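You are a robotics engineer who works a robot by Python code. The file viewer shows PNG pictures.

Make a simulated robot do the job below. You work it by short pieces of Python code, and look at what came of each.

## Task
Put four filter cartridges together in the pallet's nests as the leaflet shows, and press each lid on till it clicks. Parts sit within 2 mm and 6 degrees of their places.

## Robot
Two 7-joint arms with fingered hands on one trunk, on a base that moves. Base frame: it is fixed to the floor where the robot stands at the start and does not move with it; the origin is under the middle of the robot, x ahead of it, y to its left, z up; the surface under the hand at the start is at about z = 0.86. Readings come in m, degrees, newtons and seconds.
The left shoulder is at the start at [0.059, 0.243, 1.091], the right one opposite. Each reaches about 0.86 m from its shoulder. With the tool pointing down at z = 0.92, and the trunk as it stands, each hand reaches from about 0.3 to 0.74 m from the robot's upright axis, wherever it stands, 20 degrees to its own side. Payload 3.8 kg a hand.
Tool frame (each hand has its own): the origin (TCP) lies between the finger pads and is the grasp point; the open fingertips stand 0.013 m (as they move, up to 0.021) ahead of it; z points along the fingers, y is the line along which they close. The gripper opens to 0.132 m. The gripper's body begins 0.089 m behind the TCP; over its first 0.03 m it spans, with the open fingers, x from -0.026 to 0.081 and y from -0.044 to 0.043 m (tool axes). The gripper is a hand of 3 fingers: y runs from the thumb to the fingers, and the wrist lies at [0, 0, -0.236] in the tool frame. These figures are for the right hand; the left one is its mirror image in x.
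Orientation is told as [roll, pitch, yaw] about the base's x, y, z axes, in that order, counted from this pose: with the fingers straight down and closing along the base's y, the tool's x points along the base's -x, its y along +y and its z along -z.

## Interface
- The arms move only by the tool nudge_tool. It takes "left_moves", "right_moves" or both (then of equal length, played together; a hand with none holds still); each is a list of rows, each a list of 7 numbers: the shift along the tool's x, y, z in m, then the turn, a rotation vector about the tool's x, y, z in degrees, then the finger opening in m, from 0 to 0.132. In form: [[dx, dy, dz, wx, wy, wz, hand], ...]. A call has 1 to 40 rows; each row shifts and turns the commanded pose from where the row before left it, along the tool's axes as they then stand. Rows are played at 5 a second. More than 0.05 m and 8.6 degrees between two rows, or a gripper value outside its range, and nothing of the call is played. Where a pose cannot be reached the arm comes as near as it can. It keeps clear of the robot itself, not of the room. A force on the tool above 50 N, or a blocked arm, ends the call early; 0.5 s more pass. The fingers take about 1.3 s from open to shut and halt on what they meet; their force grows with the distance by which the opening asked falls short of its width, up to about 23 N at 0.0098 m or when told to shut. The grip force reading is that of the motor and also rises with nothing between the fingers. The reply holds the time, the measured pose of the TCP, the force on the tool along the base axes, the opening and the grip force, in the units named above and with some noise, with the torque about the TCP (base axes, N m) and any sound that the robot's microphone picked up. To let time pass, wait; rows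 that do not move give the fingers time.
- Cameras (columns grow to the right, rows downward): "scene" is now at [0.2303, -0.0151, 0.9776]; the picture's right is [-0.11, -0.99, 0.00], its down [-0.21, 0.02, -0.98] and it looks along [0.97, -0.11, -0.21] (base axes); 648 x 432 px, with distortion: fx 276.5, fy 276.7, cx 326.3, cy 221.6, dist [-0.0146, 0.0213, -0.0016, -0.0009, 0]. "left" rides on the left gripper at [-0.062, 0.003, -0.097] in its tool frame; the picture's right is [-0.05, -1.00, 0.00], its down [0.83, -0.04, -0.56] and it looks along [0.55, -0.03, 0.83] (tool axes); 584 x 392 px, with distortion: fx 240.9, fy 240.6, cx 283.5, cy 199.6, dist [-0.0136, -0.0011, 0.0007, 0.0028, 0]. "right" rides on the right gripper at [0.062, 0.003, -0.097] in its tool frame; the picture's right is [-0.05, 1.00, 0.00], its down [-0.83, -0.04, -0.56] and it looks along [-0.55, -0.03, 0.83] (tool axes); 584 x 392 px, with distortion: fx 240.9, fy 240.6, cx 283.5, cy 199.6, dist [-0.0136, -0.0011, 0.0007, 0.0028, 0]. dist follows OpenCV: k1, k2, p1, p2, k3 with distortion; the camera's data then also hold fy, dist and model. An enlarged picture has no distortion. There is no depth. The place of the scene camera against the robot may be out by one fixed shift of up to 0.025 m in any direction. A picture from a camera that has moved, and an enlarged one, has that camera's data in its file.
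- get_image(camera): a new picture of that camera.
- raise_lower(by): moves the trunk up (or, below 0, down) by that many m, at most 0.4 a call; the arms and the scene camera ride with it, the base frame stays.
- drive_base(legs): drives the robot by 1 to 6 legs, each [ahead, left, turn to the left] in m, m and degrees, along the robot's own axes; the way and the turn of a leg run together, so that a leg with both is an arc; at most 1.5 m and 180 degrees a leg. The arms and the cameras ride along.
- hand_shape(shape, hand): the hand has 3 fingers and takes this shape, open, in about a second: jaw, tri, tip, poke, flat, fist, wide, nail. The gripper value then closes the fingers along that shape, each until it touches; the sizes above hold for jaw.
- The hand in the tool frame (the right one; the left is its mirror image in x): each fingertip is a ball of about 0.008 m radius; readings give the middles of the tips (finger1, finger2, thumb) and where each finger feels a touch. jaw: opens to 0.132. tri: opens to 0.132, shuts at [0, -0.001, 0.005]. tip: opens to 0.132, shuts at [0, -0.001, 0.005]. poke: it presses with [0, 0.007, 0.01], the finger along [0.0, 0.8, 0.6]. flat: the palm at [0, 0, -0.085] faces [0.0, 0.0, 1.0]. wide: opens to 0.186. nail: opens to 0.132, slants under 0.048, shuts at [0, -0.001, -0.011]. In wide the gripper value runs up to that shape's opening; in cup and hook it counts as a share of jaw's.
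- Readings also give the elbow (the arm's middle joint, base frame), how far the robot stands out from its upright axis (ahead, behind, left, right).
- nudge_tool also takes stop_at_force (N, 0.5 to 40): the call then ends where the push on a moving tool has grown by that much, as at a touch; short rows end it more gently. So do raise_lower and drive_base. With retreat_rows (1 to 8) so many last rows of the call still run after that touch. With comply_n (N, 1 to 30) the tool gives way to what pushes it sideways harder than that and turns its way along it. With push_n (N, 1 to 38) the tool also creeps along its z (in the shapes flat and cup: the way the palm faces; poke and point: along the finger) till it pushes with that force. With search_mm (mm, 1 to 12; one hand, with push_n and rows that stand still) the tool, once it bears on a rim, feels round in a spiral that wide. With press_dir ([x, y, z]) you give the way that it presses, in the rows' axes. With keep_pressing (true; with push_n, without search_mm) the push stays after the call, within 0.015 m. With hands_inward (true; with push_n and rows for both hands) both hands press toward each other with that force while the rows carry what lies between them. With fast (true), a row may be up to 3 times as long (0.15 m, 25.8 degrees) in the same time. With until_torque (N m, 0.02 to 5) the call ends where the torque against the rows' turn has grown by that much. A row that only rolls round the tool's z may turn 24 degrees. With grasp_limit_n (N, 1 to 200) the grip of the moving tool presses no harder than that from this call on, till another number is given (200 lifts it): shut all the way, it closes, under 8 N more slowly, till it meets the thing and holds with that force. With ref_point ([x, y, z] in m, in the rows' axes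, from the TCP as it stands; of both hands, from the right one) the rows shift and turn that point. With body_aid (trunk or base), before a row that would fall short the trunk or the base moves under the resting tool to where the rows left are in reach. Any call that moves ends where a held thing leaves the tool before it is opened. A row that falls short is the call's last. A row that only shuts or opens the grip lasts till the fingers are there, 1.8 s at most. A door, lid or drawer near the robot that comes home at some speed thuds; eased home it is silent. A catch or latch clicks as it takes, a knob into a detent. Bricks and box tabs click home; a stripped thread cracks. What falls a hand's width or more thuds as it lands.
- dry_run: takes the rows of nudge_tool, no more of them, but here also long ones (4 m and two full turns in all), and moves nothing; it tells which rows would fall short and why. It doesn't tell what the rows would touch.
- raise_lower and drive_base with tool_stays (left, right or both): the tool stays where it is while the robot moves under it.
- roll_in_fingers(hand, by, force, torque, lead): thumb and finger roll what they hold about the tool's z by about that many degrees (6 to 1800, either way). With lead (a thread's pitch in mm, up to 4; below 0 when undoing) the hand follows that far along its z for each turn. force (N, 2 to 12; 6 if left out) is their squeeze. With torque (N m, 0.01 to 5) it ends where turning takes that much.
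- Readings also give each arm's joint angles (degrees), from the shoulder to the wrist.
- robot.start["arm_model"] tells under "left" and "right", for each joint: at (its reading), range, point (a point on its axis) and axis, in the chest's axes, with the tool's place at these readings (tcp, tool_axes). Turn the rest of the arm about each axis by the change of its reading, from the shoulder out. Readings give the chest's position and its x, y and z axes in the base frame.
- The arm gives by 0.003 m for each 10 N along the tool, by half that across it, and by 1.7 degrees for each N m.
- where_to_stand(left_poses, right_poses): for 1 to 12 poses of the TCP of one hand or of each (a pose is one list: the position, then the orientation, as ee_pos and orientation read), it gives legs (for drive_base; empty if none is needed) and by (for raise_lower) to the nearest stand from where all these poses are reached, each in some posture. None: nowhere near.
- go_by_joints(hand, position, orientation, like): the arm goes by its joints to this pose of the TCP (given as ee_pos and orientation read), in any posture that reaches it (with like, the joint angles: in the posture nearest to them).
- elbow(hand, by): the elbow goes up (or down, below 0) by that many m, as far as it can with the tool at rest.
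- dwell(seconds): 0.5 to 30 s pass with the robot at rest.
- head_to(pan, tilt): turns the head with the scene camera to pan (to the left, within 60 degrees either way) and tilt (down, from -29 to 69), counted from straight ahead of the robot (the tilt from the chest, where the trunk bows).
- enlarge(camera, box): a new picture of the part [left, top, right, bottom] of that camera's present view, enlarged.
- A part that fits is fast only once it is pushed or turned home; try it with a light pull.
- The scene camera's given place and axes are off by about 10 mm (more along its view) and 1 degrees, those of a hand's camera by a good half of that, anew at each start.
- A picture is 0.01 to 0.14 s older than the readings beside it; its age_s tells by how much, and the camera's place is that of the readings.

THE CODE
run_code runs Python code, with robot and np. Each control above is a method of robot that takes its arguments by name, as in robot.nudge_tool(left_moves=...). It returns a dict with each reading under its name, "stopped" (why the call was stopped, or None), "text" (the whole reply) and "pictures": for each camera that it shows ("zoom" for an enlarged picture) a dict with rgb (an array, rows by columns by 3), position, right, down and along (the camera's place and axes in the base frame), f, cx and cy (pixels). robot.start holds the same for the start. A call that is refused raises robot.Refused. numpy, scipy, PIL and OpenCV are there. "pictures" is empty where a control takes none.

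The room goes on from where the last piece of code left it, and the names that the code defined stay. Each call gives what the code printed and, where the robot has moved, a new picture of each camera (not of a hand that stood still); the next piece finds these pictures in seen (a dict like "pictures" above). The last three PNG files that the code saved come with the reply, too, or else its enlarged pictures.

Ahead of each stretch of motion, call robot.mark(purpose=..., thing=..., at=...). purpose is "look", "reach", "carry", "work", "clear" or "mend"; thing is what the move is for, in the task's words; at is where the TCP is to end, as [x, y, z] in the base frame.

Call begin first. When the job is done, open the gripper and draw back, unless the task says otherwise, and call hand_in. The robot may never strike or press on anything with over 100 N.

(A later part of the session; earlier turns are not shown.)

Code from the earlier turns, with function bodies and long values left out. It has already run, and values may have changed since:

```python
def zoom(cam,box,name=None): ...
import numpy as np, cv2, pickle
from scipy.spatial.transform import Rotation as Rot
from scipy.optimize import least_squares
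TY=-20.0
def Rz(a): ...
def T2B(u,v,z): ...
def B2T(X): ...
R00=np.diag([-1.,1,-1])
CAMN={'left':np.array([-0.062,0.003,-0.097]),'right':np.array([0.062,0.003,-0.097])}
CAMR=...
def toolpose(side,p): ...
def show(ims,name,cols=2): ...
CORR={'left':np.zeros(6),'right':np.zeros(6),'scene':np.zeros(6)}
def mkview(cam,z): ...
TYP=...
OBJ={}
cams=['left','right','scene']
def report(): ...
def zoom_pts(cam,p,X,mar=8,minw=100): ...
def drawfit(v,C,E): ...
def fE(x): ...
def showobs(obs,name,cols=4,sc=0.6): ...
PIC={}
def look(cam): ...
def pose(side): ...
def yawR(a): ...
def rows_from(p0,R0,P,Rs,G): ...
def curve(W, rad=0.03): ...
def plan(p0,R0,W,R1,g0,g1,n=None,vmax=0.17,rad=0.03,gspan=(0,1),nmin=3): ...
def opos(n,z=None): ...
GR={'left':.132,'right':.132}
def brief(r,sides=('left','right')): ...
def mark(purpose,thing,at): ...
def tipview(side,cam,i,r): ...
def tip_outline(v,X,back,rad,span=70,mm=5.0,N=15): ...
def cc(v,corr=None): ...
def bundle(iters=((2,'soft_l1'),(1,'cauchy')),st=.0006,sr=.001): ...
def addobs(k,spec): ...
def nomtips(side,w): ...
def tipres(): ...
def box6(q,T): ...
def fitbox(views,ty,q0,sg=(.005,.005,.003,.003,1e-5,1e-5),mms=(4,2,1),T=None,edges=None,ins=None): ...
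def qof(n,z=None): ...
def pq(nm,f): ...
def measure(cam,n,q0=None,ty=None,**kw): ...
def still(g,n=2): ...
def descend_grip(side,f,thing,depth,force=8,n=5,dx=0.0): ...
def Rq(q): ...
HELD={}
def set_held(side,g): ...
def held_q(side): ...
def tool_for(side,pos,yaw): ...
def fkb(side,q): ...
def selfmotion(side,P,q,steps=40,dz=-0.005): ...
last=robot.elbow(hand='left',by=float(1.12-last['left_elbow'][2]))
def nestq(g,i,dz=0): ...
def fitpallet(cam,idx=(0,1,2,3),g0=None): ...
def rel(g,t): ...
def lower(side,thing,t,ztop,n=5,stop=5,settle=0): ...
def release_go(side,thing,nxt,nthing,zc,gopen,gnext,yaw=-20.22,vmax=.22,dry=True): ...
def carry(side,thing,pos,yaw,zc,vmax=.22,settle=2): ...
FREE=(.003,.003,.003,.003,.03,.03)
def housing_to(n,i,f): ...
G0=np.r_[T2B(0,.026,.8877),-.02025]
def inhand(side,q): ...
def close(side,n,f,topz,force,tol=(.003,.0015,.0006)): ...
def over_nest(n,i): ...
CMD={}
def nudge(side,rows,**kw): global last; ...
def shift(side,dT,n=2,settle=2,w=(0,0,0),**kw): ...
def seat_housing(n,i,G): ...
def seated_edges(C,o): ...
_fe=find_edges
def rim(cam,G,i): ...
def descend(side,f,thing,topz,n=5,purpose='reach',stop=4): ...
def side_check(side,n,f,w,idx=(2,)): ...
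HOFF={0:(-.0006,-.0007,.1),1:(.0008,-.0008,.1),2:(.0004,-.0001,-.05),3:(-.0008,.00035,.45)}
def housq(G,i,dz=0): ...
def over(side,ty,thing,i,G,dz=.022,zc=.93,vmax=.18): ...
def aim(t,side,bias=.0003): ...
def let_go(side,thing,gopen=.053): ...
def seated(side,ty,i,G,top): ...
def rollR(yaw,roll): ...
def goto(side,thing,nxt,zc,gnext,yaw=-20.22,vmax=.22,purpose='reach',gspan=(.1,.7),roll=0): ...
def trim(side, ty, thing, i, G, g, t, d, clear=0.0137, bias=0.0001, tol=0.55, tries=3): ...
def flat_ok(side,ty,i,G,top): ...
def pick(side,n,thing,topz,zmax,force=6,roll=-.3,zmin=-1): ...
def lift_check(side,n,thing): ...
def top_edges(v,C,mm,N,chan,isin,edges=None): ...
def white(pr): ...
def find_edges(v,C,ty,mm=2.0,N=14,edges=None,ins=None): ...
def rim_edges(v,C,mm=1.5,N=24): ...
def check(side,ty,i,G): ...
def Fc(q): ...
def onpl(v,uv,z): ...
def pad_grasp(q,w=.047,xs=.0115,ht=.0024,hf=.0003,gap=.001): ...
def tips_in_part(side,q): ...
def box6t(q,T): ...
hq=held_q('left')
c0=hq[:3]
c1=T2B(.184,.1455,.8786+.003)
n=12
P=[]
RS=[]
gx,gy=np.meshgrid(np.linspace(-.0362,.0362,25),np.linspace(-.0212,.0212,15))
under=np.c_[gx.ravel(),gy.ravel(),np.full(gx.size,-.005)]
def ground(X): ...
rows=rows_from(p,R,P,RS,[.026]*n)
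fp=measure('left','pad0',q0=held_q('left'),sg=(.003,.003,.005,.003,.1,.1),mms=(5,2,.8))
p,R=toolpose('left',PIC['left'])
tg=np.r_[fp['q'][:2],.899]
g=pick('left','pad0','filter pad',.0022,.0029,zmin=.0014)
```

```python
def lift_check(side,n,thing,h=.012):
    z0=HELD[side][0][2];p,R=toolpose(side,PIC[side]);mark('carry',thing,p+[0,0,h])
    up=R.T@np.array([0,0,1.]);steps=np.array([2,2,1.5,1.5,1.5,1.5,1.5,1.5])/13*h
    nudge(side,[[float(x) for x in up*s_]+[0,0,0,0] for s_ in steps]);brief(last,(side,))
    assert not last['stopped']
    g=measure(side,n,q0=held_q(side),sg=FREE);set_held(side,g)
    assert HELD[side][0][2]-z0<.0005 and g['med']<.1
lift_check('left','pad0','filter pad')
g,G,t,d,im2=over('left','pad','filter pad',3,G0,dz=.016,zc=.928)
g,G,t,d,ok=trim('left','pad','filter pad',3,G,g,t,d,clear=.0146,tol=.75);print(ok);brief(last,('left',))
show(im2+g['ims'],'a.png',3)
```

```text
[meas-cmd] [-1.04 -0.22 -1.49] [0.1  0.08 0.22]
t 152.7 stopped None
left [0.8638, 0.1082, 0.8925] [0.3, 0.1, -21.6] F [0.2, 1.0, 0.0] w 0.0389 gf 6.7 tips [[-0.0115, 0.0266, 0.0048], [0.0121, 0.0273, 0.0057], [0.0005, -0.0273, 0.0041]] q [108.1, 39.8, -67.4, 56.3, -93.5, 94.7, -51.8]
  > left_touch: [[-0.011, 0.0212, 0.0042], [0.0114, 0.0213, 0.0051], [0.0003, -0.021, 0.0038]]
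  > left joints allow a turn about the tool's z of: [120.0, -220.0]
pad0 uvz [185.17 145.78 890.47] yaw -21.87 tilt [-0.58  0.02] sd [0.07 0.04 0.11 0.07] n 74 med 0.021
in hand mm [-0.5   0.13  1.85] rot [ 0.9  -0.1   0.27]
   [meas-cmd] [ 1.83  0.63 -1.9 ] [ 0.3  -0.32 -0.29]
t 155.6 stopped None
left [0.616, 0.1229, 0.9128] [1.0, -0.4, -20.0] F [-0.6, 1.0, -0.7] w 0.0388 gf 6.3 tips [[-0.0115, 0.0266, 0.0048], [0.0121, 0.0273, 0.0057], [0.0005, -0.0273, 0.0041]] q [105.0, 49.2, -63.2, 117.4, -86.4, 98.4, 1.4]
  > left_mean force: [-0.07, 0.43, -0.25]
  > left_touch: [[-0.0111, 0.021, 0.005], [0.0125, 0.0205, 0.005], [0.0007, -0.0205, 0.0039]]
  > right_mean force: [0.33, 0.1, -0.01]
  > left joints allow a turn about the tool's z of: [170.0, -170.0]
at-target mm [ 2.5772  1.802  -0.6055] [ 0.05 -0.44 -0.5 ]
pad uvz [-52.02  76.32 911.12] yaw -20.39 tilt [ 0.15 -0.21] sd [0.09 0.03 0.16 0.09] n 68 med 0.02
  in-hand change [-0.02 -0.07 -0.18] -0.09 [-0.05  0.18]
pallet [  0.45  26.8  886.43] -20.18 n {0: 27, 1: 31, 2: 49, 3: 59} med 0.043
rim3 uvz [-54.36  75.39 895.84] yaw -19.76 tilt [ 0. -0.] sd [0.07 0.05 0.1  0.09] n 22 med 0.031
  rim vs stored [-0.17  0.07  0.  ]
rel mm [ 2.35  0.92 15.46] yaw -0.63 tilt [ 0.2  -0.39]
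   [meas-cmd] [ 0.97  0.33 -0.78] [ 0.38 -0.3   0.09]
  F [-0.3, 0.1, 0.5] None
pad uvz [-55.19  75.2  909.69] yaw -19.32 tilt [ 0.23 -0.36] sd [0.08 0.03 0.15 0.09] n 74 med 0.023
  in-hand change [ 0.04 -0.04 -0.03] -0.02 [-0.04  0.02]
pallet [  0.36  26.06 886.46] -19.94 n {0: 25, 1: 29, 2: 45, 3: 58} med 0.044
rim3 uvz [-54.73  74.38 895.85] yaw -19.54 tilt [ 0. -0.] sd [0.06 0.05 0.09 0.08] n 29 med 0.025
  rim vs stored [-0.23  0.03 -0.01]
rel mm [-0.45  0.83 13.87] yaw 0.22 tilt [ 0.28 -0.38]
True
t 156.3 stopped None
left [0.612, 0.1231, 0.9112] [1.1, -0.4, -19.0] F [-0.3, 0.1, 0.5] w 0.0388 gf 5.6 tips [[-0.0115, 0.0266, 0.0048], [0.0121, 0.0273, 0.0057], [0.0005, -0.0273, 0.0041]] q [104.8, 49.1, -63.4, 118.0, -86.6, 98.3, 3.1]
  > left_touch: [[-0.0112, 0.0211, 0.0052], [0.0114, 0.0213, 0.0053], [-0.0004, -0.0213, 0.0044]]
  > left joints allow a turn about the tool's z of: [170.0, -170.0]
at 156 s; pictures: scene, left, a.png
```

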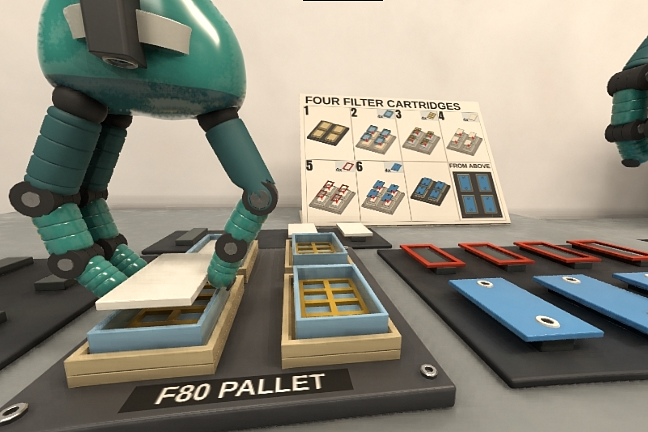

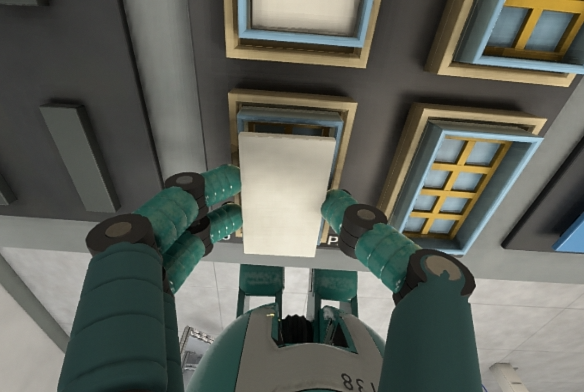

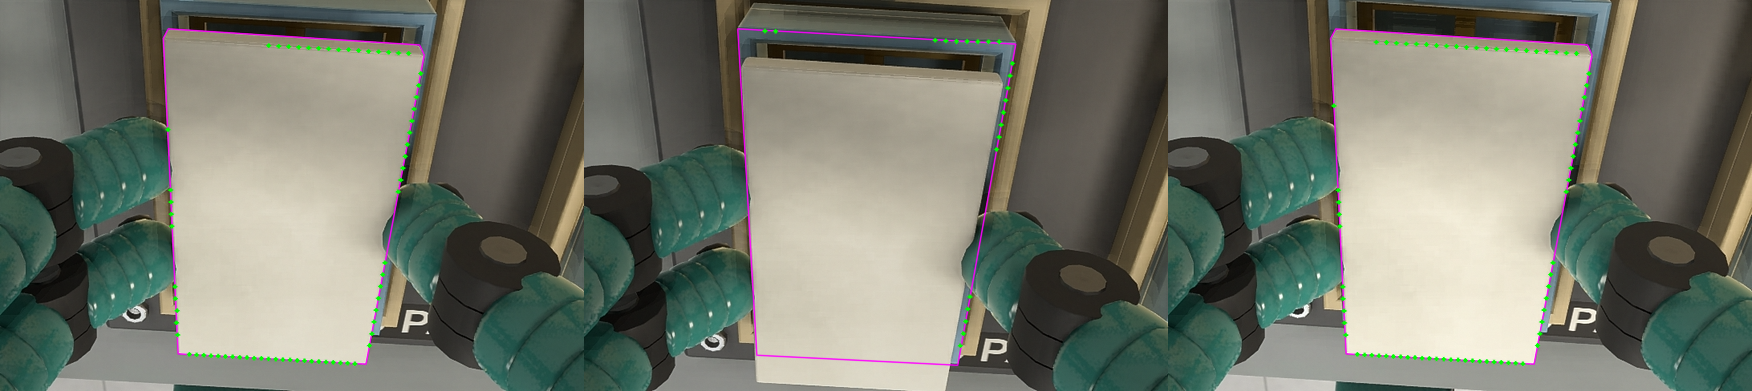

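```python
def side_view(i,G,mar=5): return zoom_pts('scene',PIC['scene'],box6(housq(G,i),TYP['nest']),mar=mar)['rgb']
def top_view(side,i,G): return zoom_pts(side,PIC[side],box6(housq(G,i),TYP['nest']),mar=5)['rgb']
let_go('left','filter pad');show([side_view(3,G),top_view('left',3,G)],'a.png',2)
h=rim('left',G,3);d_=(h['q'][:3]-nestq(G,3)[:3])@Rz(TY);HOFF[3]=(d_[0],d_[1],(h['q'][3]-G[3])*1000);print(HOFF)
```

```text
[meas-cmd] [ 1.    0.1  -0.86] [ 0.37 -0.28  0.1 ]
rim3 uvz [-54.27  74.94 896.16] yaw -19.72 tilt [ 0. -0.] sd [0.04 0.03 0.06 0.06] n 96 med 0.036
rel mm [-0.57  0.94  9.7 ] yaw 0.21 tilt [ 0. -0.]
{0: (np.float64(-0.0011367569576356885), np.float64(-0.0007796755991949387), np.float64(0.13850338891019387)), 1: (np.float64(0.0008293777016183303), np.float64(-0.00048422307144111934), np.float64(0.06741487998006626)), 2: (0.0004, -0.0001, -0.05), 3: (np.float64(-0.0005732464415369183), np.float64(0.0009395144675670424), np.float64(0.212017862118552))}
at 158 s; pictures: scene, left, a.png
```

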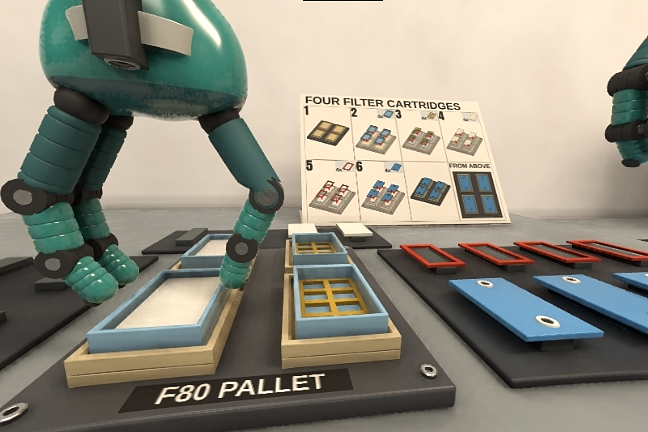

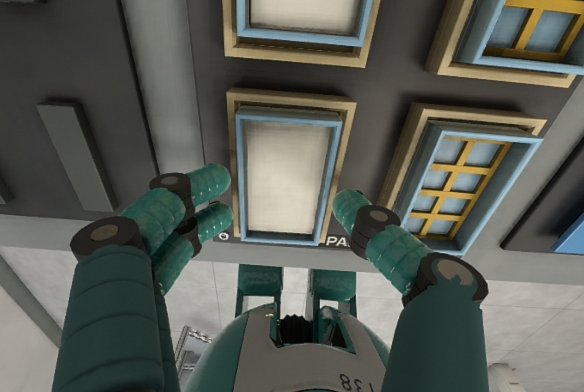

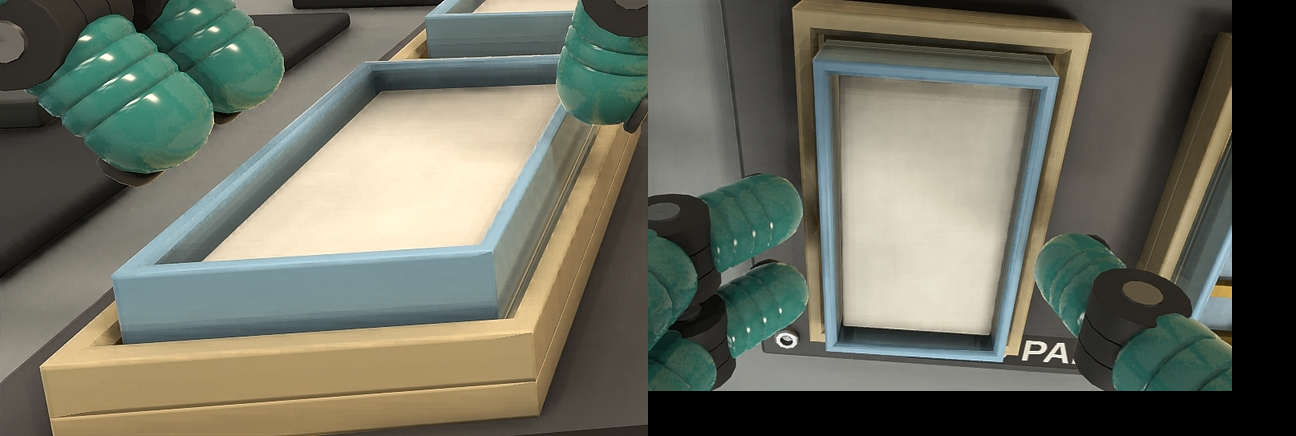

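```python
pl,Rl=toolpose('left',PIC['left']);pr,Rr_=pose('right')
tl=T2B(.0,.31,.98);tr=opos('pad2',.908)
rl=plan(pl,Rl,[pl+[0,0,.045],tl],yawR(-20.2),.053,.053,n=15)
rr=plan(pr,Rr_,[tr+[0,0,.05],tr],rollR(-20.22,-.3),.056,.053,n=15)
tx=robot.dry_run(left_moves=rl,right_moves=rr)['text'];print(tx)
assert 'short' not in tx
mark('reach','filter pad',tr)
last=robot.nudge_tool(left_moves=rl+still(.053,2),right_moves=rr+still(.053,2));brief(last);GR.update(left=.053,right=.053);CMD.clear()
for c in cams: look(c)
f=measure('right','pad2');f3=measure('right','pad3')
show(f['ims']+f3['ims'],'a.png',2)
```

```text
every row is in reach
left fingertips at the last pose, as now bent (base frame): [[0.768, 0.354, 0.972], [0.746, 0.362, 0.973], [0.733, 0.293, 0.974]]
right fingertips at the last pose, as now bent (base frame): [[0.815, -0.005, 0.904], [0.837, -0.013, 0.904], [0.801, -0.077, 0.904]]
t 161.1 stopped None
left [0.7461, 0.3269, 0.9776] [-0.3, 0.1, -20.4] F [0.4, 0.2, 0.8] w 0.0524 gf 0.0 tips [[-0.0121, 0.0336, 0.0043], [0.0126, 0.0342, 0.005], [0.0004, -0.0352, 0.0046]] q [98.6, 86.7, -56.3, 111.4, -76.4, 98.5, -39.8]
right [0.8136, -0.0444, 0.9089] [0.3, -0.1, -20.1] F [-0.1, -0.5, 0.3] w 0.0538 gf 0.0 tips [[0.0122, 0.0351, 0.0052], [-0.012, 0.0354, 0.0048], [-0.0001, -0.0361, 0.0038]] q [116.6, 23.4, -74.2, 37.9, 91.9, -92.6, -50.4]
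  > left_mean force: [0.43, 0.14, -0.15]
  > right_mean force: [0.62, -0.01, 0.43]
  > left joints allow a turn about the tool's z of: [130.0, -210.0]
  > right joints allow a turn about the tool's z of: [220.0, -120.0]
pad2 uvz [186.46 -16.79 880.87] yaw -20.19 tilt [ 0. -0.] sd [0.04 0.03 0.08 0.08] n 93 med 0.087
pad3 uvz [186.35 -97.41 879.45] yaw -20.14 tilt [ 0. -0.] sd [0.03 0.12 0.15 0.08] n 66 med 0.017
at 161 s; pictures: scene, right, left, a.png
```

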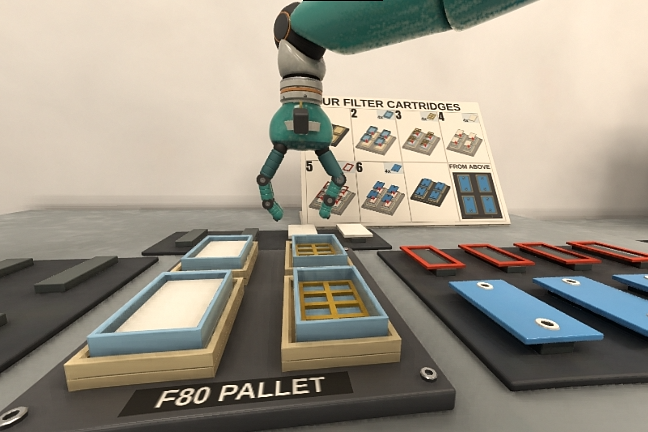

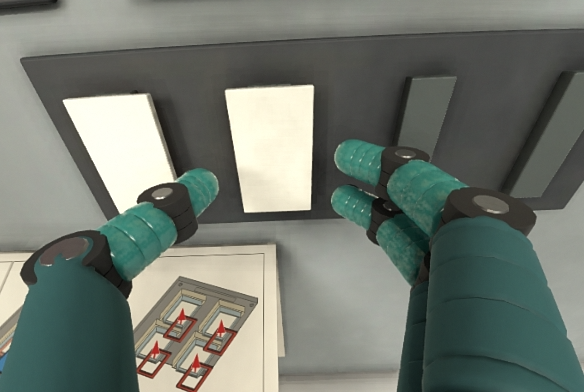

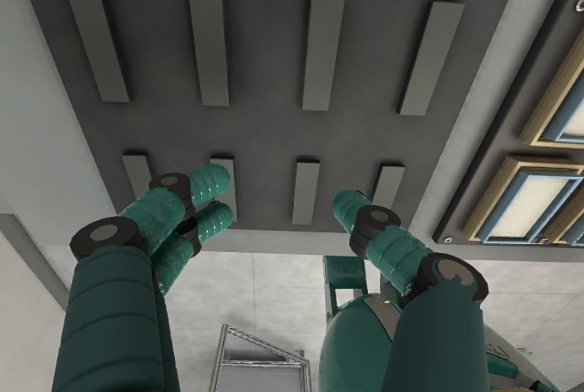

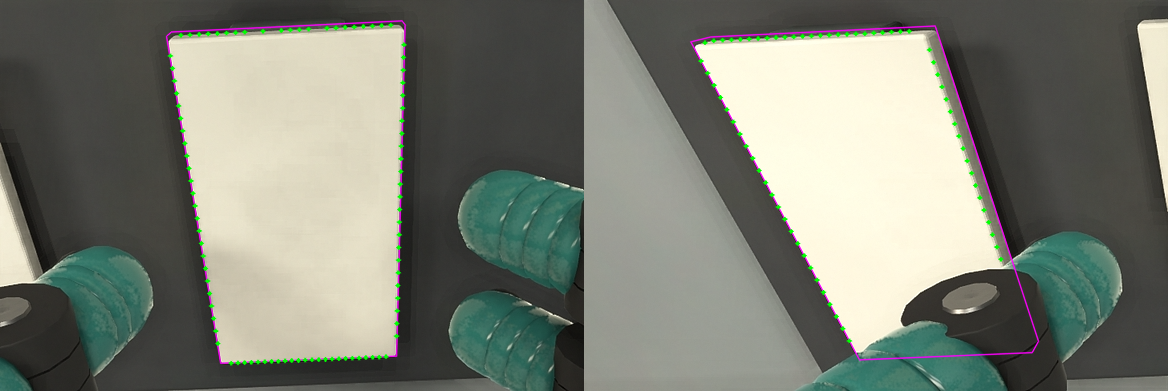

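```python
def find_edges(v,C,ty,mm=2.0,N=14,edges=None,ins=None):
    if ty=='rim': return rim_edges(v,C,mm,N)
    if ty=='pad' and ins is None:
        if edges is None and v['cam']!='left': edges=[(0,1),(5,6),(2,3),(3,0)]
        return top_edges(v,C,mm,N,lambda p:np.minimum(p[:,0],p[:,2]),white,edges)
    return _fe(v,C,ty,mm,N,edges,ins)
f=measure('right','pad2')
ims=side_check('right','pad2',f,.0538,(2,0))
p,R=toolpose('right',PIC['right']);print('hand-camera says thumb below top',(f['q'][2]-(p+R@nomtips('right',.0538)[2])[2])*1000)
show(f['ims']+ims,'a.png',2)
```

```text
pad2 uvz [187.21 -16.84 880.  ] yaw -20.19 tilt [-0.  0.] sd [0.03 0.03 0.07 0.06] n 96 med 0.026
pad2 uvz [188.81 -16.33 879.5 ] yaw -20.29 tilt [-0.  0.] sd [0.57 0.22 0.12 0.08] n 47 med 0.01
tip 2 offset mm [-0.05 -0.13  0.77] ball below top -25.48 [-0.6 -0.4 -0.2  0.1 -0.  -0.   0.1  0.1  0.1  0.1  0.1 -0.1 -0.2 -0.1  0.  -0.1 -0.1  0.1 -0.1 -0.1  0.1]
tip 0 offset mm [0.1  0.36 1.21] ball below top -25.41 [ 0.7  0.  -0.2 -0.2 -0.2 -0.1 -0.  -0.   0.1  0.1  0.4  0.3  0.3  0.1  0.  -0.3 -0.6 -0.7 -0.8 -0.9 -1. ]
hand-camera says thumb below top -24.708150422274255
at 161 s; pictures: a.png
```

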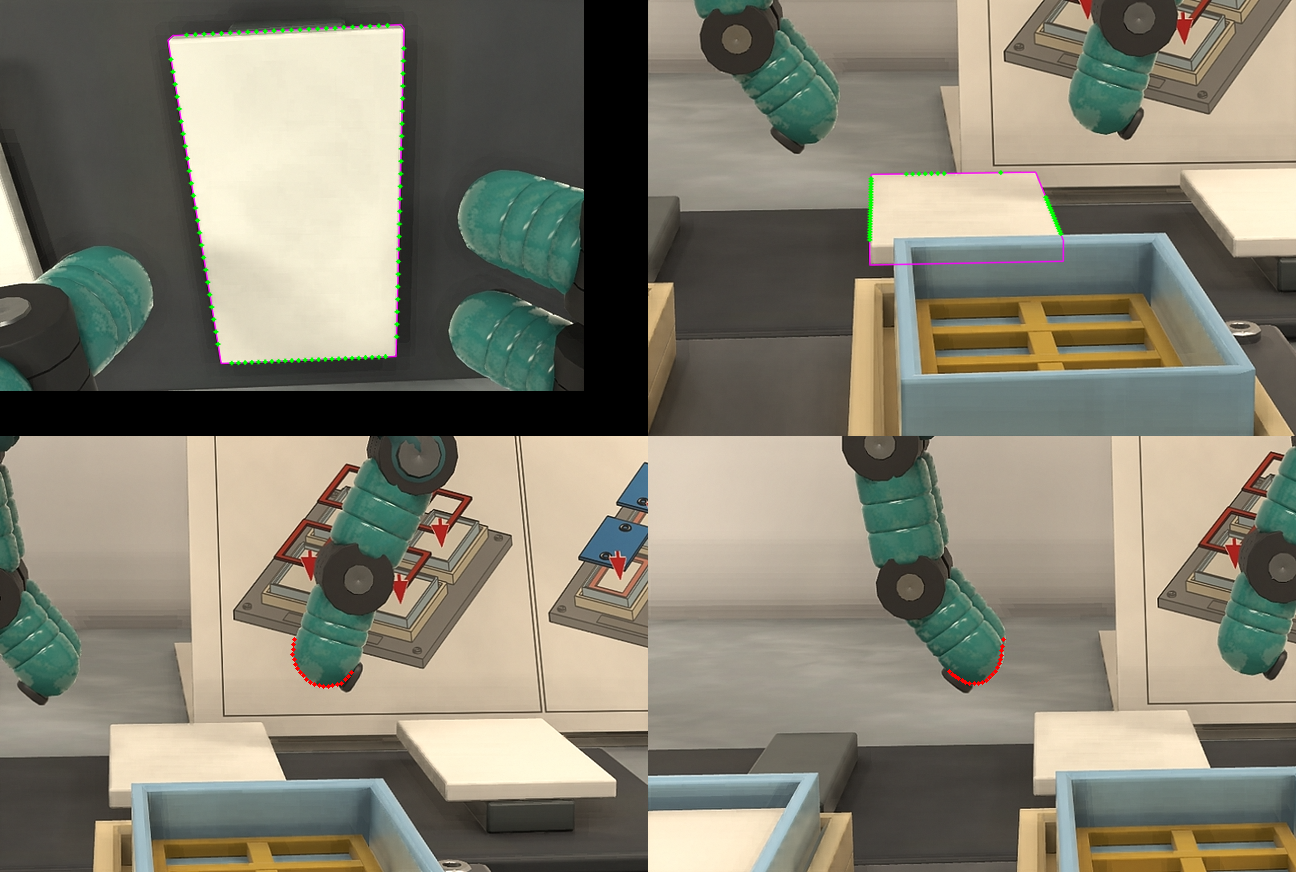

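```python
CORR['right'][:3]+=CAMR['right']@np.array([0,0,.0008])
G0r=np.r_[T2B(-.002,.0245,.887),-.0202]
g=pick('right','pad2','filter pad',.0024,.0031,zmin=.0014);ims=g['ims']
lift_check('right','pad2','filter pad')
g,G,t,d,im2=over('right','pad','filter pad',0,G0r,dz=.017,zc=.928)
show(ims+im2,'a.png',3)
```

```text
pad2 uvz [187.22 -16.83 879.21] yaw -20.19 tilt [-0.  0.] sd [0.03 0.03 0.07 0.06] n 96 med 0.023
   [meas-cmd] [-0.15  0.62 -1.02] [-0.04 -0.19  0.09]
  F 0.1 None None
pad2 uvz [188.07 -16.6  878.19] yaw -20.24 tilt [-0.02 -0.  ] sd [0.04 0.03 0.07 0.06] n 94 med 0.011
  before closing [-0.99 -0.39  2.4 ] [0.28 0.19 0.15]
   [meas-cmd] [-0.21  0.84 -1.02] [-0.03 -0.19  0.1 ]
t 164.1 stopped None
right [0.8116, -0.0434, 0.8816] [0.3, -0.1, -20.1] F [0.1, 0.0, -0.5] w 0.0383 gf 6.1 tips [[0.0122, 0.0276, 0.0048], [-0.012, 0.0283, 0.005], [-0.0002, -0.0281, 0.0036]] q [113.8, 24.0, -74.3, 40.8, 90.6, -90.4, -48.9]
  > left_mean force: [0.06, -0.1, 0.15]
  > right_mean force: [0.19, -0.1, 0.16]
  > right_touch: [[0.0125, 0.0224, 0.0048], [-0.0122, 0.0219, 0.0049], [-0.0001, -0.0207, 0.0037]]
  > right joints allow a turn about the tool's z of: [220.0, -120.0]
pad2 uvz [188.01 -15.41 878.95] yaw -20.12 tilt [-0.65  0.03] sd [0.04 0.03 0.09 0.07] n 75 med 0.009
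in hand mm [-1.    0.57  1.65] rot [0.92 0.22 0.03]
   [meas-cmd] [-1.6   1.52 -0.53] [-0.06 -0.09  0.2 ]
t 165.9 stopped None
right [0.811, -0.0427, 0.8937] [0.3, -0.1, -20.1] F [-0.4, 0.2, 0.2] w 0.038 gf 6.4 tips [[0.0122, 0.0276, 0.0048], [-0.012, 0.0283, 0.005], [-0.0002, -0.0281, 0.0036]] q [114.8, 24.0, -73.8, 40.5, 90.8, -91.5, -49.0]
  > right_touch: [[0.012, 0.0214, 0.0046], [-0.012, 0.0206, 0.0055], [0.0004, -0.0205, 0.0037]]
  > right joints allow a turn about the tool's z of: [220.0, -120.0]
pad2 uvz [186.62 -15.02 891.38] yaw -20.02 tilt [-0.5   0.19] sd [0.04 0.03 0.09 0.07] n 80 med 0.009
in hand mm [-0.97  0.3   1.7 ] rot [0.74 0.28 0.03]
   [meas-cmd] [43.79  4.81 13.33] [-0.06 -0.53  0.18]
t 167.5 stopped stopped in row 6 (right hand): the held thing left the tool; the commanded pose is now the measured one
right [0.7224, -0.0169, 0.9285] [0.6, -0.7, -20.1] F [0.3, -0.4, 0.2] w 0.0226 gf 0.1 tips [[0.0114, 0.0189, 0.0049], [-0.012, 0.0186, 0.0052], [0.0005, -0.0186, 0.0037]] q [114.7, 40.8, -72.7, 80.0, 94.9, -92.9, -25.4]
  > right joints allow a turn about the tool's z of: [200.0, -140.0]
  > stopped in row 6 (right hand): the held thing left the tool; the commanded pose is now the measured one
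at-target mm [45.0083  3.4964 14.2881] [-0.14 -0.44 -0.01]
Traceback (most recent call last):
  File "code92", line 6, in <module>
    g,G,t,d,im2=over('right','pad','filter pad',0,G0r,dz=.017,zc=.928)
                ~~~~^^^^^^^^^^^^^^^^^^^^^^^^^^^^^^^^^^^^^^^^^^^^^^^^^^
  File "code59", line 15, in over
    if last['stopped']: raise RuntimeError('stopped')
                        ^^^^^^^^^^^^^^^^^^^^^^^^^^^^^
RuntimeError: stopped
at 168 s; pictures: scene, right, 797_zoom.png, 801_zoom.png, 804_zoom.png
```

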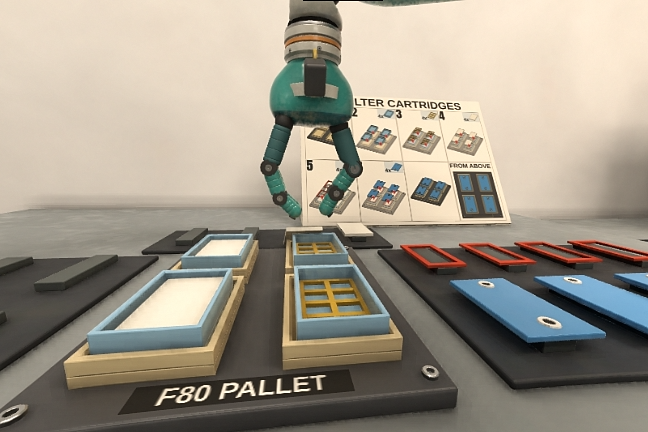

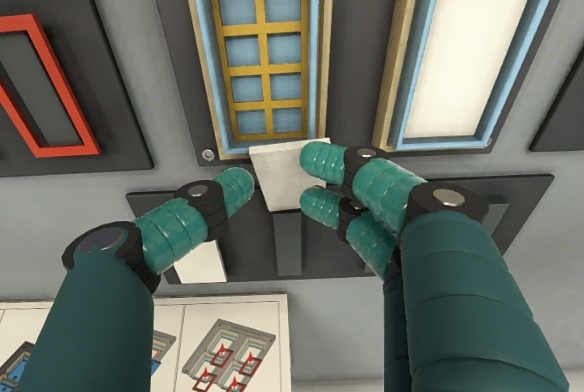

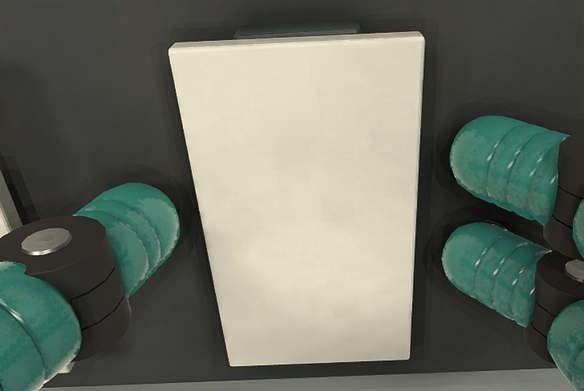

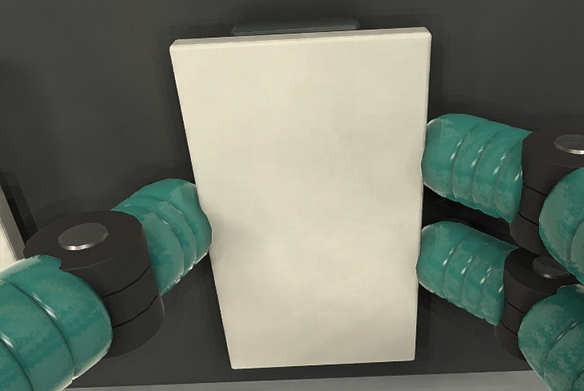

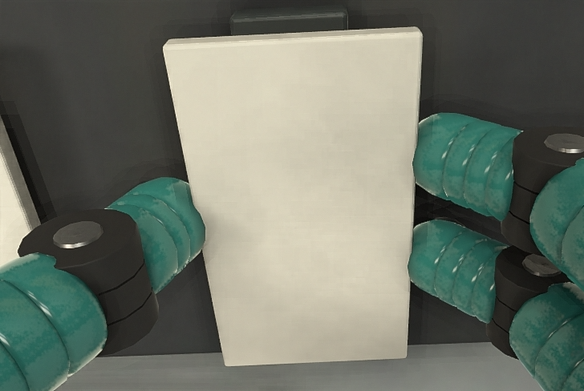

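```python
look('left');look('scene');look('right')
za=mkview('right',zoom('right',[205,115,375,229]));zb=mkview('scene',zoom('scene',[260,205,368,277]))
show([za['rgb'],zb['rgb'],zoom('left',[484,20,584,160])['rgb']],'a.png',3)
print(B2T(toolpose('right',PIC['right'])[0]),PIC['right']['age_s'])
```

```text
[ 0.0956 -0.0229  0.9302] 0.12
at 168 s; pictures: a.png
```

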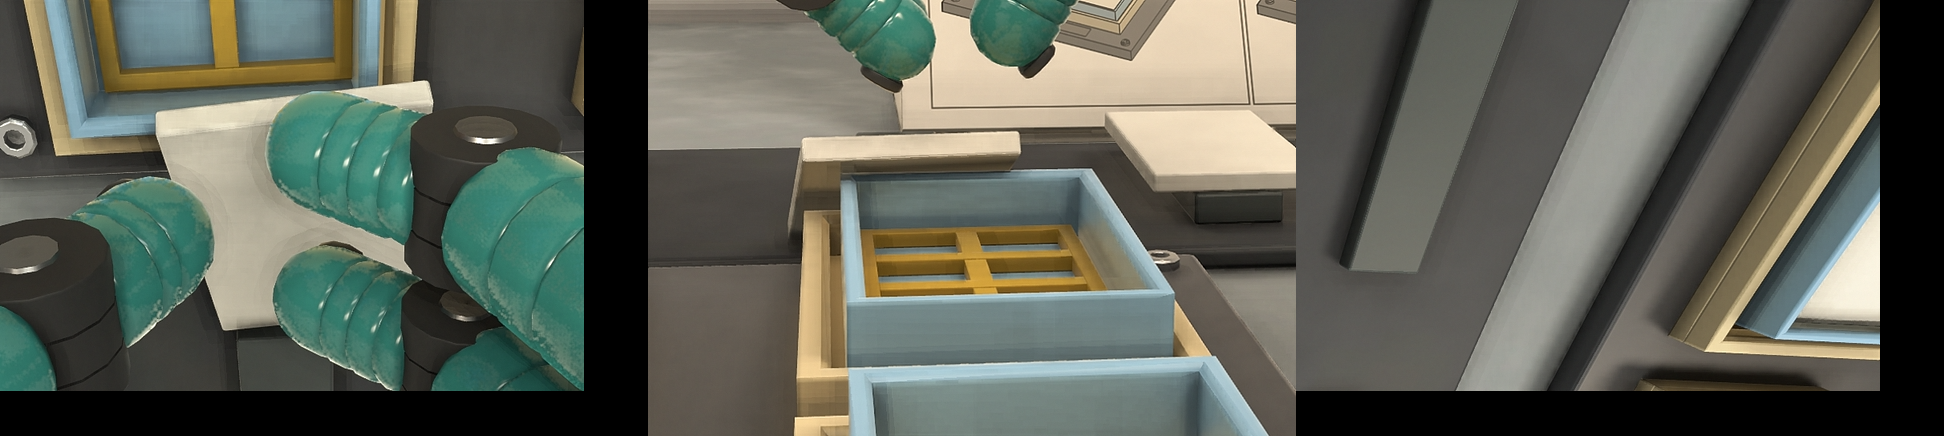

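```python
cor=[(za,2,(158,135)),(za,6,(157,113)),(za,1,(433,104)),(za,5,(430,82)),(za,3,(223,330)),(zb,1,(155,140)),(zb,2,(371,132)),(zb,5,(153,161)),(zb,6,(372,153))]
s=least_squares(Fc,np.r_[T2B(.12,-.012,.885),-.02,0,.4],x_scale=[.01]*4+[.1]*2);print(s.fun.round(1))
qp=s.x;print(B2T(qp[:3])*1000,qp[3]*1000,np.degrees(qp[4:]));print((B2T(box6(qp,TYP['pad']))*1000).round(1))
G=fitpallet('right',g0=G0r);h=rim('right',G,0)
def tilt_grasp(q,topz,xs=0,dp=0):
    R=Rq(q)@Rot.from_euler('y',dp,degrees=True).as_matrix()@R00
    c=q[:3]+Rq(q)@np.array([xs,0,0]);return c-R[:,2]*topz,R
p,R=toolpose('right',PIC['right'])
for xs in (0,-.005):
    pg,Rg=tilt_grasp(qp,.0024,xs)
    for t_ in nomtips('right',.053): print((B2T(pg+Rg@t_)*1000).round(1),(B2T(pg+Rg@(t_+[0,0,.0098]))*1000).round(1))
    print('camera',(B2T(pg+Rg@CAMN['right'])*1000).round(),'wrist',(B2T(pg+Rg@np.array([0,0,-.236]))*1000).round())
hov=pg-Rg[:,2]*.024
rows=plan(p,R,[hov],Rg,.02,.053,n=8)
print(robot.dry_run(right_moves=rows+rows_from(hov,Rg,[pg],[Rg],[.053]))['text'])
show([drawfit(za,box6(qp,TYP['pad']),None),drawfit(zb,box6(qp,TYP['pad']),None)],'a.png',2)
```

```text
[ 1.   0.7  1.7 -1.2  0.6  0.8 -1.4 -0.9 -0.1  0.1  0.5 -1.   0.7 -0.8  2.1  0.3  1.1  0.3]
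[119.2554 -12.3251 887.7113] -16.481839486210106 [-0.3085 27.9996]
[[149.7  10.6 870.7]
 [ 86.2   6.8 904.5]
 [ 88.8 -35.3 904.7]
 [152.4 -31.5 870.9]
 [147.5  10.5 866.5]
 [ 84.    6.7 900.4]
 [ 86.6 -35.4 900.6]
 [150.1 -31.6 866.7]]
pallet [ -1.42  23.35 887.88] -20.33 n {0: 42, 1: 45} med 0.032
rim0 uvz [ 51.56 -25.74 897.15] yaw -20.25 tilt [0. 0.] sd [0.08 0.04 0.11 0.09] n 44 med 0.017
rel mm [-0.75 -0.79  9.28] yaw 0.08 tilt [0. 0.]
[105.3  21.4 890.9] [100.7  21.1 882.2]
[126.5  22.7 879.6] [121.9  22.3 871. ]
[120.6 -47.6 886.3] [116.  -47.9 877.7]
camera [ 111.   -9. 1005.] wrist [ 231.   -4. 1098.]
[100.9  21.1 893.2] [ 96.3  20.8 884.6]
[122.   22.4 882. ] [117.5  22.1 873.3]
[116.2 -47.9 888.7] [111.6 -48.2 880. ]
camera [ 107.   -9. 1007.] wrist [ 226.   -4. 1101.]
right hand would fall short: row 6, 7 (row 6: the arm is stretched; short by 0.003 m and 2.0 degrees; no clear posture reaches the last pose from here; it does with the base 0.1 m ahead and 0.0 to the left; it does with the tool turned by [12.0, -26.0, -10.0] degrees about the base axes; with body_aid the robot looks for a place from which the rows are in reach)
right fingertips at the last pose, as now bent (base frame): [[0.735, -0.001, 0.892], [0.755, -0.007, 0.881], [0.74, -0.025, 0.887]]
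at 168 s; pictures: scene, right, a.png
```

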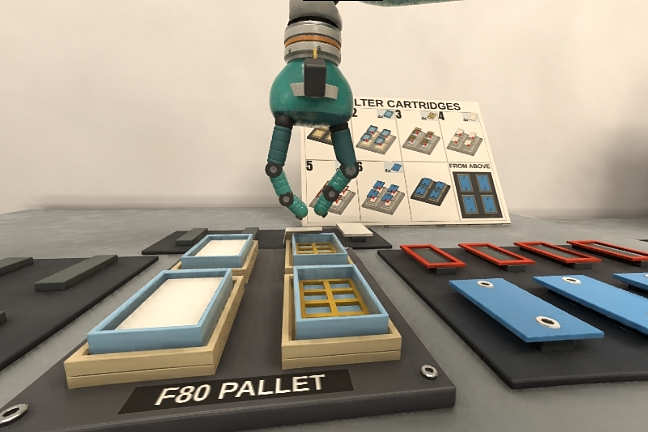

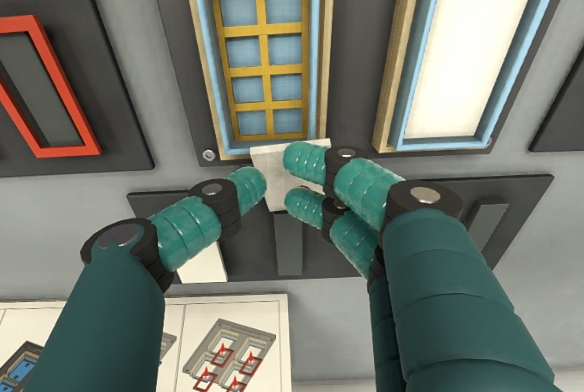

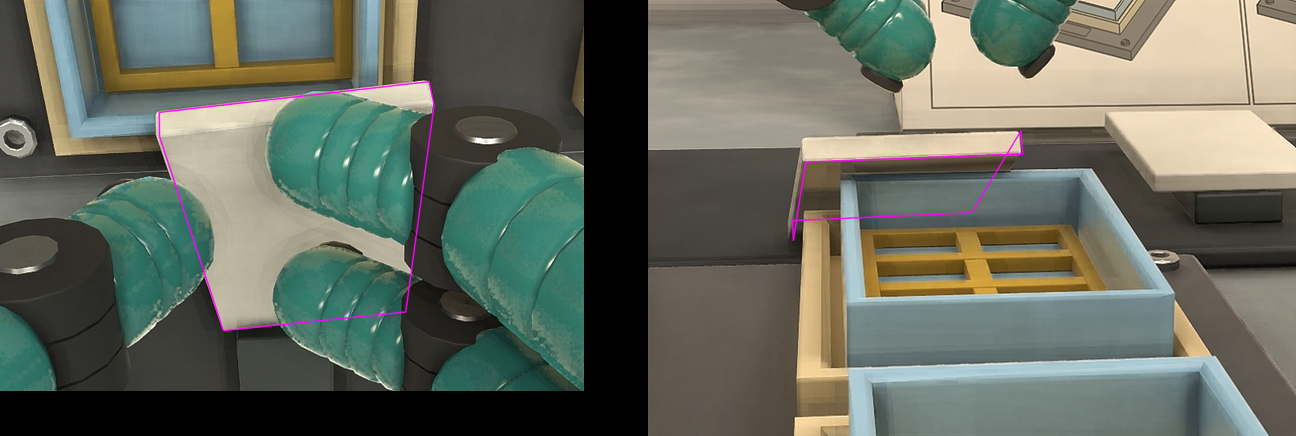

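```python
for dp in (-3,-4,-5,-6,-7):
    pg,Rg=tilt_grasp(qp,.0024,0,dp);hov=pg+np.array([0,0,.024])
    rows=plan(p,R,[hov],Rg,.01,.053,n=8,gspan=(0,.6))
    tx=robot.dry_run(right_moves=rows+plan(hov,Rg,[pg],Rg,.053,.053,n=4))['text'];print(dp,tx.split('\n')[0][:200])
```

```text
-3 every row is in reach
-4 every row is in reach
-5 every row is in reach
-6 every row is in reach
-7 every row is in reach
at 168 s; pictures: scene
```

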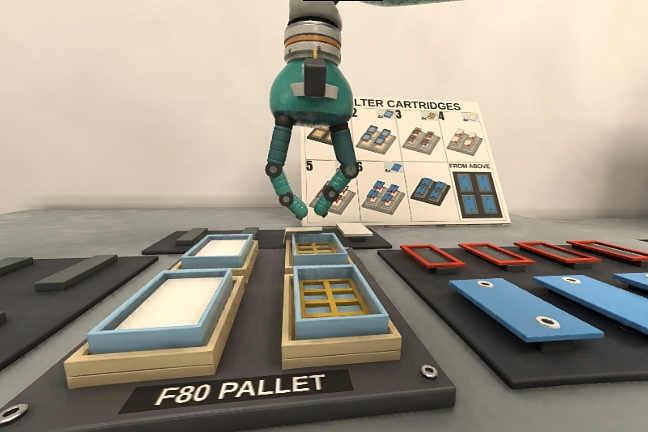

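```python
pg,Rg=tilt_grasp(qp,.0024,0,-4);hov=pg+np.array([0,0,.024])
mark('mend','filter pad',hov)
nudge('right',plan(p,R,[hov],Rg,.02,.053,n=8,gspan=(0,.5))+still(.053,2));brief(last,('right',));look('scene')
fp=measure('right','pad2',q0=qp,sg=(.003,.003,.003,.003,.03,.03),mms=(3,1.5,.8),edges=[(0,1),(1,2),(2,3),(3,0)]);ims=fp['ims']
show(ims,'a.png',1)
```

```text
[meas-cmd] [-4.41 -1.78  0.54] [-0.06 -2.23 -0.13]
t 170.3 stopped None
right [0.7455, -0.0149, 0.9139] [-0.5, 21.8, -16.7] F [0.6, 0.2, 0.0] w 0.0522 gf 0.1 tips [[0.0116, 0.0346, 0.0056], [-0.0112, 0.0346, 0.0057], [-0.0004, -0.0364, 0.0035]] q [119.0, 11.6, -75.1, 14.0, 100.6, -112.0, -64.0]
  > left_mean force: [0.23, 0.26, -0.13]
  > right_mean force: [-0.06, -0.31, -0.16]
  > right joints allow a turn about the tool's z of: [240.0, -110.0]
pad2 uvz [115.46 -11.35 888.54] yaw -16.04 tilt [ 0.48 26.77] sd [0.03 0.04 0.16 0.1 ] n 75 med 0.03
at 170 s; pictures: scene, right, a.png
```

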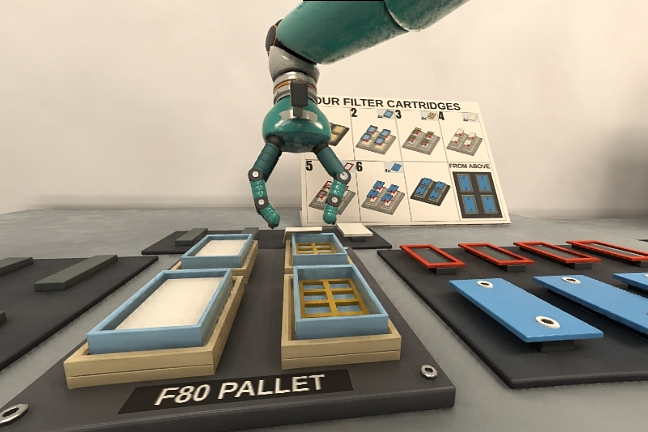

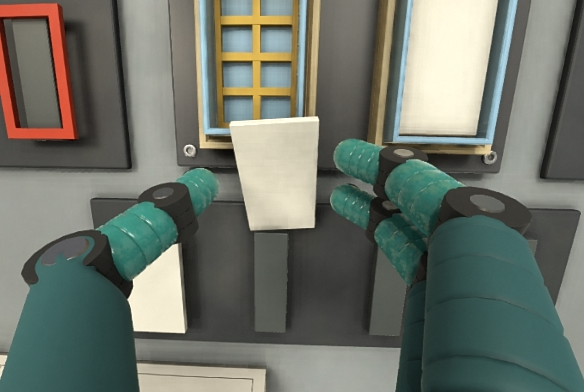

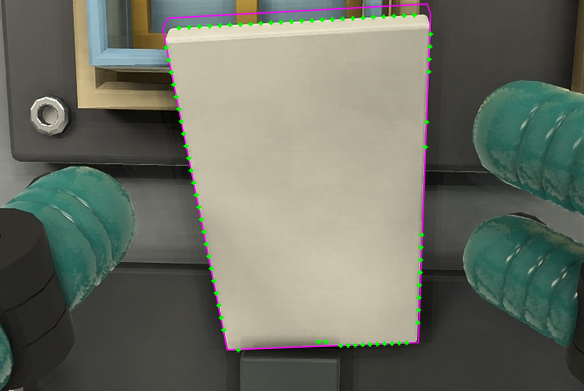

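```python
fp=measure('right','pad2',q0=qp,sg=(.003,.003,.003,.003,.03,.03),mms=(3,1.5,.8))
dp=21.5-np.degrees(fp['q'][5]);print(dp)
pg,Rg=tilt_grasp(fp['q'],.0024,0,dp);pc,Rc=CMD['right']
mark('mend','filter pad',pg)
nudge('right',plan(pc,Rc,[pg+[0,0,.014],pg],Rg,.053,.053,n=5,rad=.006)+still(.053,2),stop_at_force=3);brief(last,('right',));look('scene')
fp=measure('right','pad2',q0=fp['q'],sg=(.004,.004,.004,.003,.03,.03),mms=(4,1.5,.8));tips_in_part('right',fp['q'])
show(fp['ims'],'a.png',1)
```

```text
pad2 uvz [116.67 -11.29 887.35] yaw -16.11 tilt [-0.01 28.34] sd [0.03 0.03 0.11 0.08] n 93 med 0.013
-6.842855332635498
   [meas-cmd] [-3.16 -3.01  0.57] [ 0.16 -1.97 -0.38]
t 172.1 stopped None
right [0.7443, -0.0162, 0.8893] [0.0, 19.6, -16.4] F [0.7, -0.3, 0.3] w 0.0523 gf 0.0 tips [[0.0116, 0.0346, 0.0056], [-0.0112, 0.0346, 0.0057], [-0.0004, -0.0364, 0.0035]] q [115.5, 19.9, -75.4, 32.8, 102.5, -106.3, -54.5]
  > left_mean force: [-0.03, 0.01, -0.01]
  > right_mean force: [0.27, -0.45, -0.45]
  > right joints allow a turn about the tool's z of: [230.0, -110.0]
pad2 uvz [116.29 -12.81 887.54] yaw -16.2 tilt [ 0.16 28.25] sd [0.03 0.03 0.09 0.09] n 92 med 0.017
   tip [ 99.5  19.5 888.8] [-13.5  33.4  -5.9]
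   tip [120.9  20.8 881.1] [ 9.1 33.2 -2.6]
   tip [115.8 -50.6 886.7] [ -2.3 -37.7  -2. ]
at 172 s; pictures: scene, right, a.png
```

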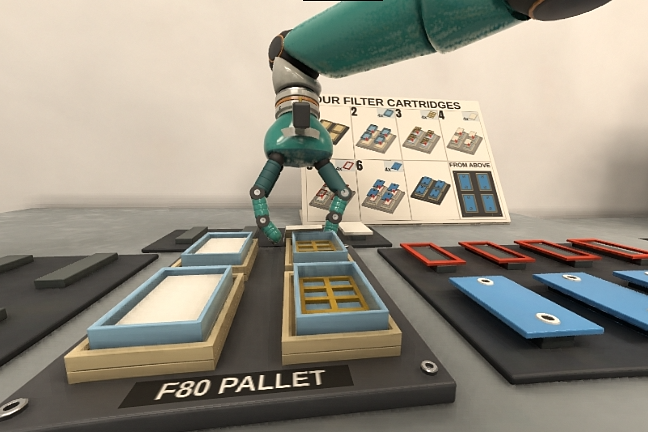

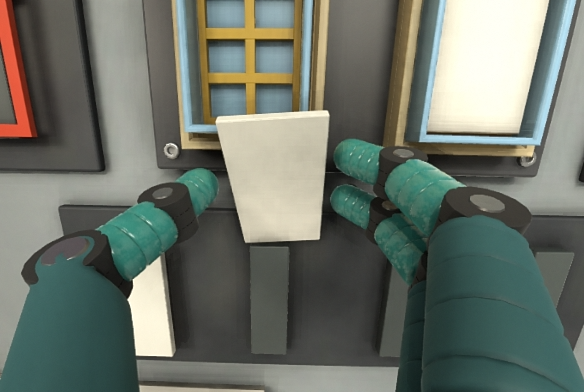

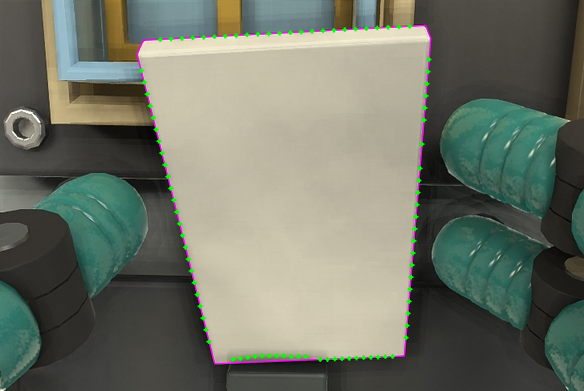

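```python
dp=23.0-np.degrees(fp['q'][5]);pg,Rg=tilt_grasp(fp['q'],.0028,-.001,dp);p,R=toolpose('right',PIC['right'])
mark('mend','filter pad',pg)
nudge('right',plan(p,R,[pg],Rg,.053,.053,n=3)+still(.053,1))
fp=measure('right','pad2',q0=fp['q'],sg=(.004,.004,.004,.003,.03,.03),mms=(4,1.5,.8));tips_in_part('right',fp['q'])
p,R=toolpose('right',PIC['right']);hs=[((p+R@t_-fp['q'][:3])@Rq(fp['q']))[2] for t_ in nomtips('right',.053)];print(np.array(hs)*1000)
if max(hs)<-.0003 and min(hs)>-.0048:
    nudge('right',still(0.,1),grasp_limit_n=8);brief(last,('right',))
    fp=measure('right','pad2',q0=fp['q'],sg=(.004,.004,.004,.003,.03,.03),mms=(4,1.5,.8));tips_in_part('right',fp['q']);set_held('right',fp)
show(fp['ims'],'a.png',1)
```

```text
[meas-cmd] [-2.86 -3.1   2.45] [ 0.14 -2.86 -0.57]
pad2 uvz [118.15 -12.24 888.75] yaw -16.16 tilt [-0.06 28.27] sd [0.03 0.03 0.09 0.09] n 91 med 0.014
   tip [101.8  20.9 891.6] [-13.8  34.1  -4.1]
   tip [122.9  22.2 882.9] [ 8.9 34.  -1.8]
   tip [118.1 -49.3 888.9] [ -2.3 -36.9  -1. ]
[-3.5523 -0.978  -1.7756]
   [meas-cmd] [-4.32 -3.19  3.07] [ 0.13 -2.92 -0.66]
t 174.5 stopped None
right [0.7453, -0.0151, 0.8914] [0.1, 22.0, -16.5] F [-0.7, -0.4, 0.3] w 0.0378 gf 7.8 tips [[0.0125, 0.0272, 0.0053], [-0.0127, 0.0275, 0.0046], [-0.0003, -0.028, 0.0043]] q [114.3, 9.8, -55.6, 13.2, 80.3, -112.2, -65.0]
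  > left_mean force: [-0.29, -0.13, 0.02]
  > right_mean force: [0.08, -0.15, 0.1]
  > right_touch: [[0.0105, 0.0212, 0.0045], [-0.0121, 0.0208, 0.0049], [0.0004, -0.0221, 0.0037]]
  > right joints allow a turn about the tool's z of: [240.0, -110.0]
pad2 uvz [117.91 -13.2  889.86] yaw -16.77 tilt [-0.03 29.76] sd [0.03 0.04 0.12 0.08] n 71 med 0.014
   tip [100.2  13.4 892.8] [-15.6  27.5  -5.5]
   tip [123.7  15.1 884. ] [ 9.3 27.9 -1.4]
   tip [115.7 -41.  888.9] [ -2.8 -27.6  -2.7]
in hand mm [-3.54 -0.4   1.97] rot [-0.02  7.71  0.26]
at 175 s; pictures: scene, right, a.png
```

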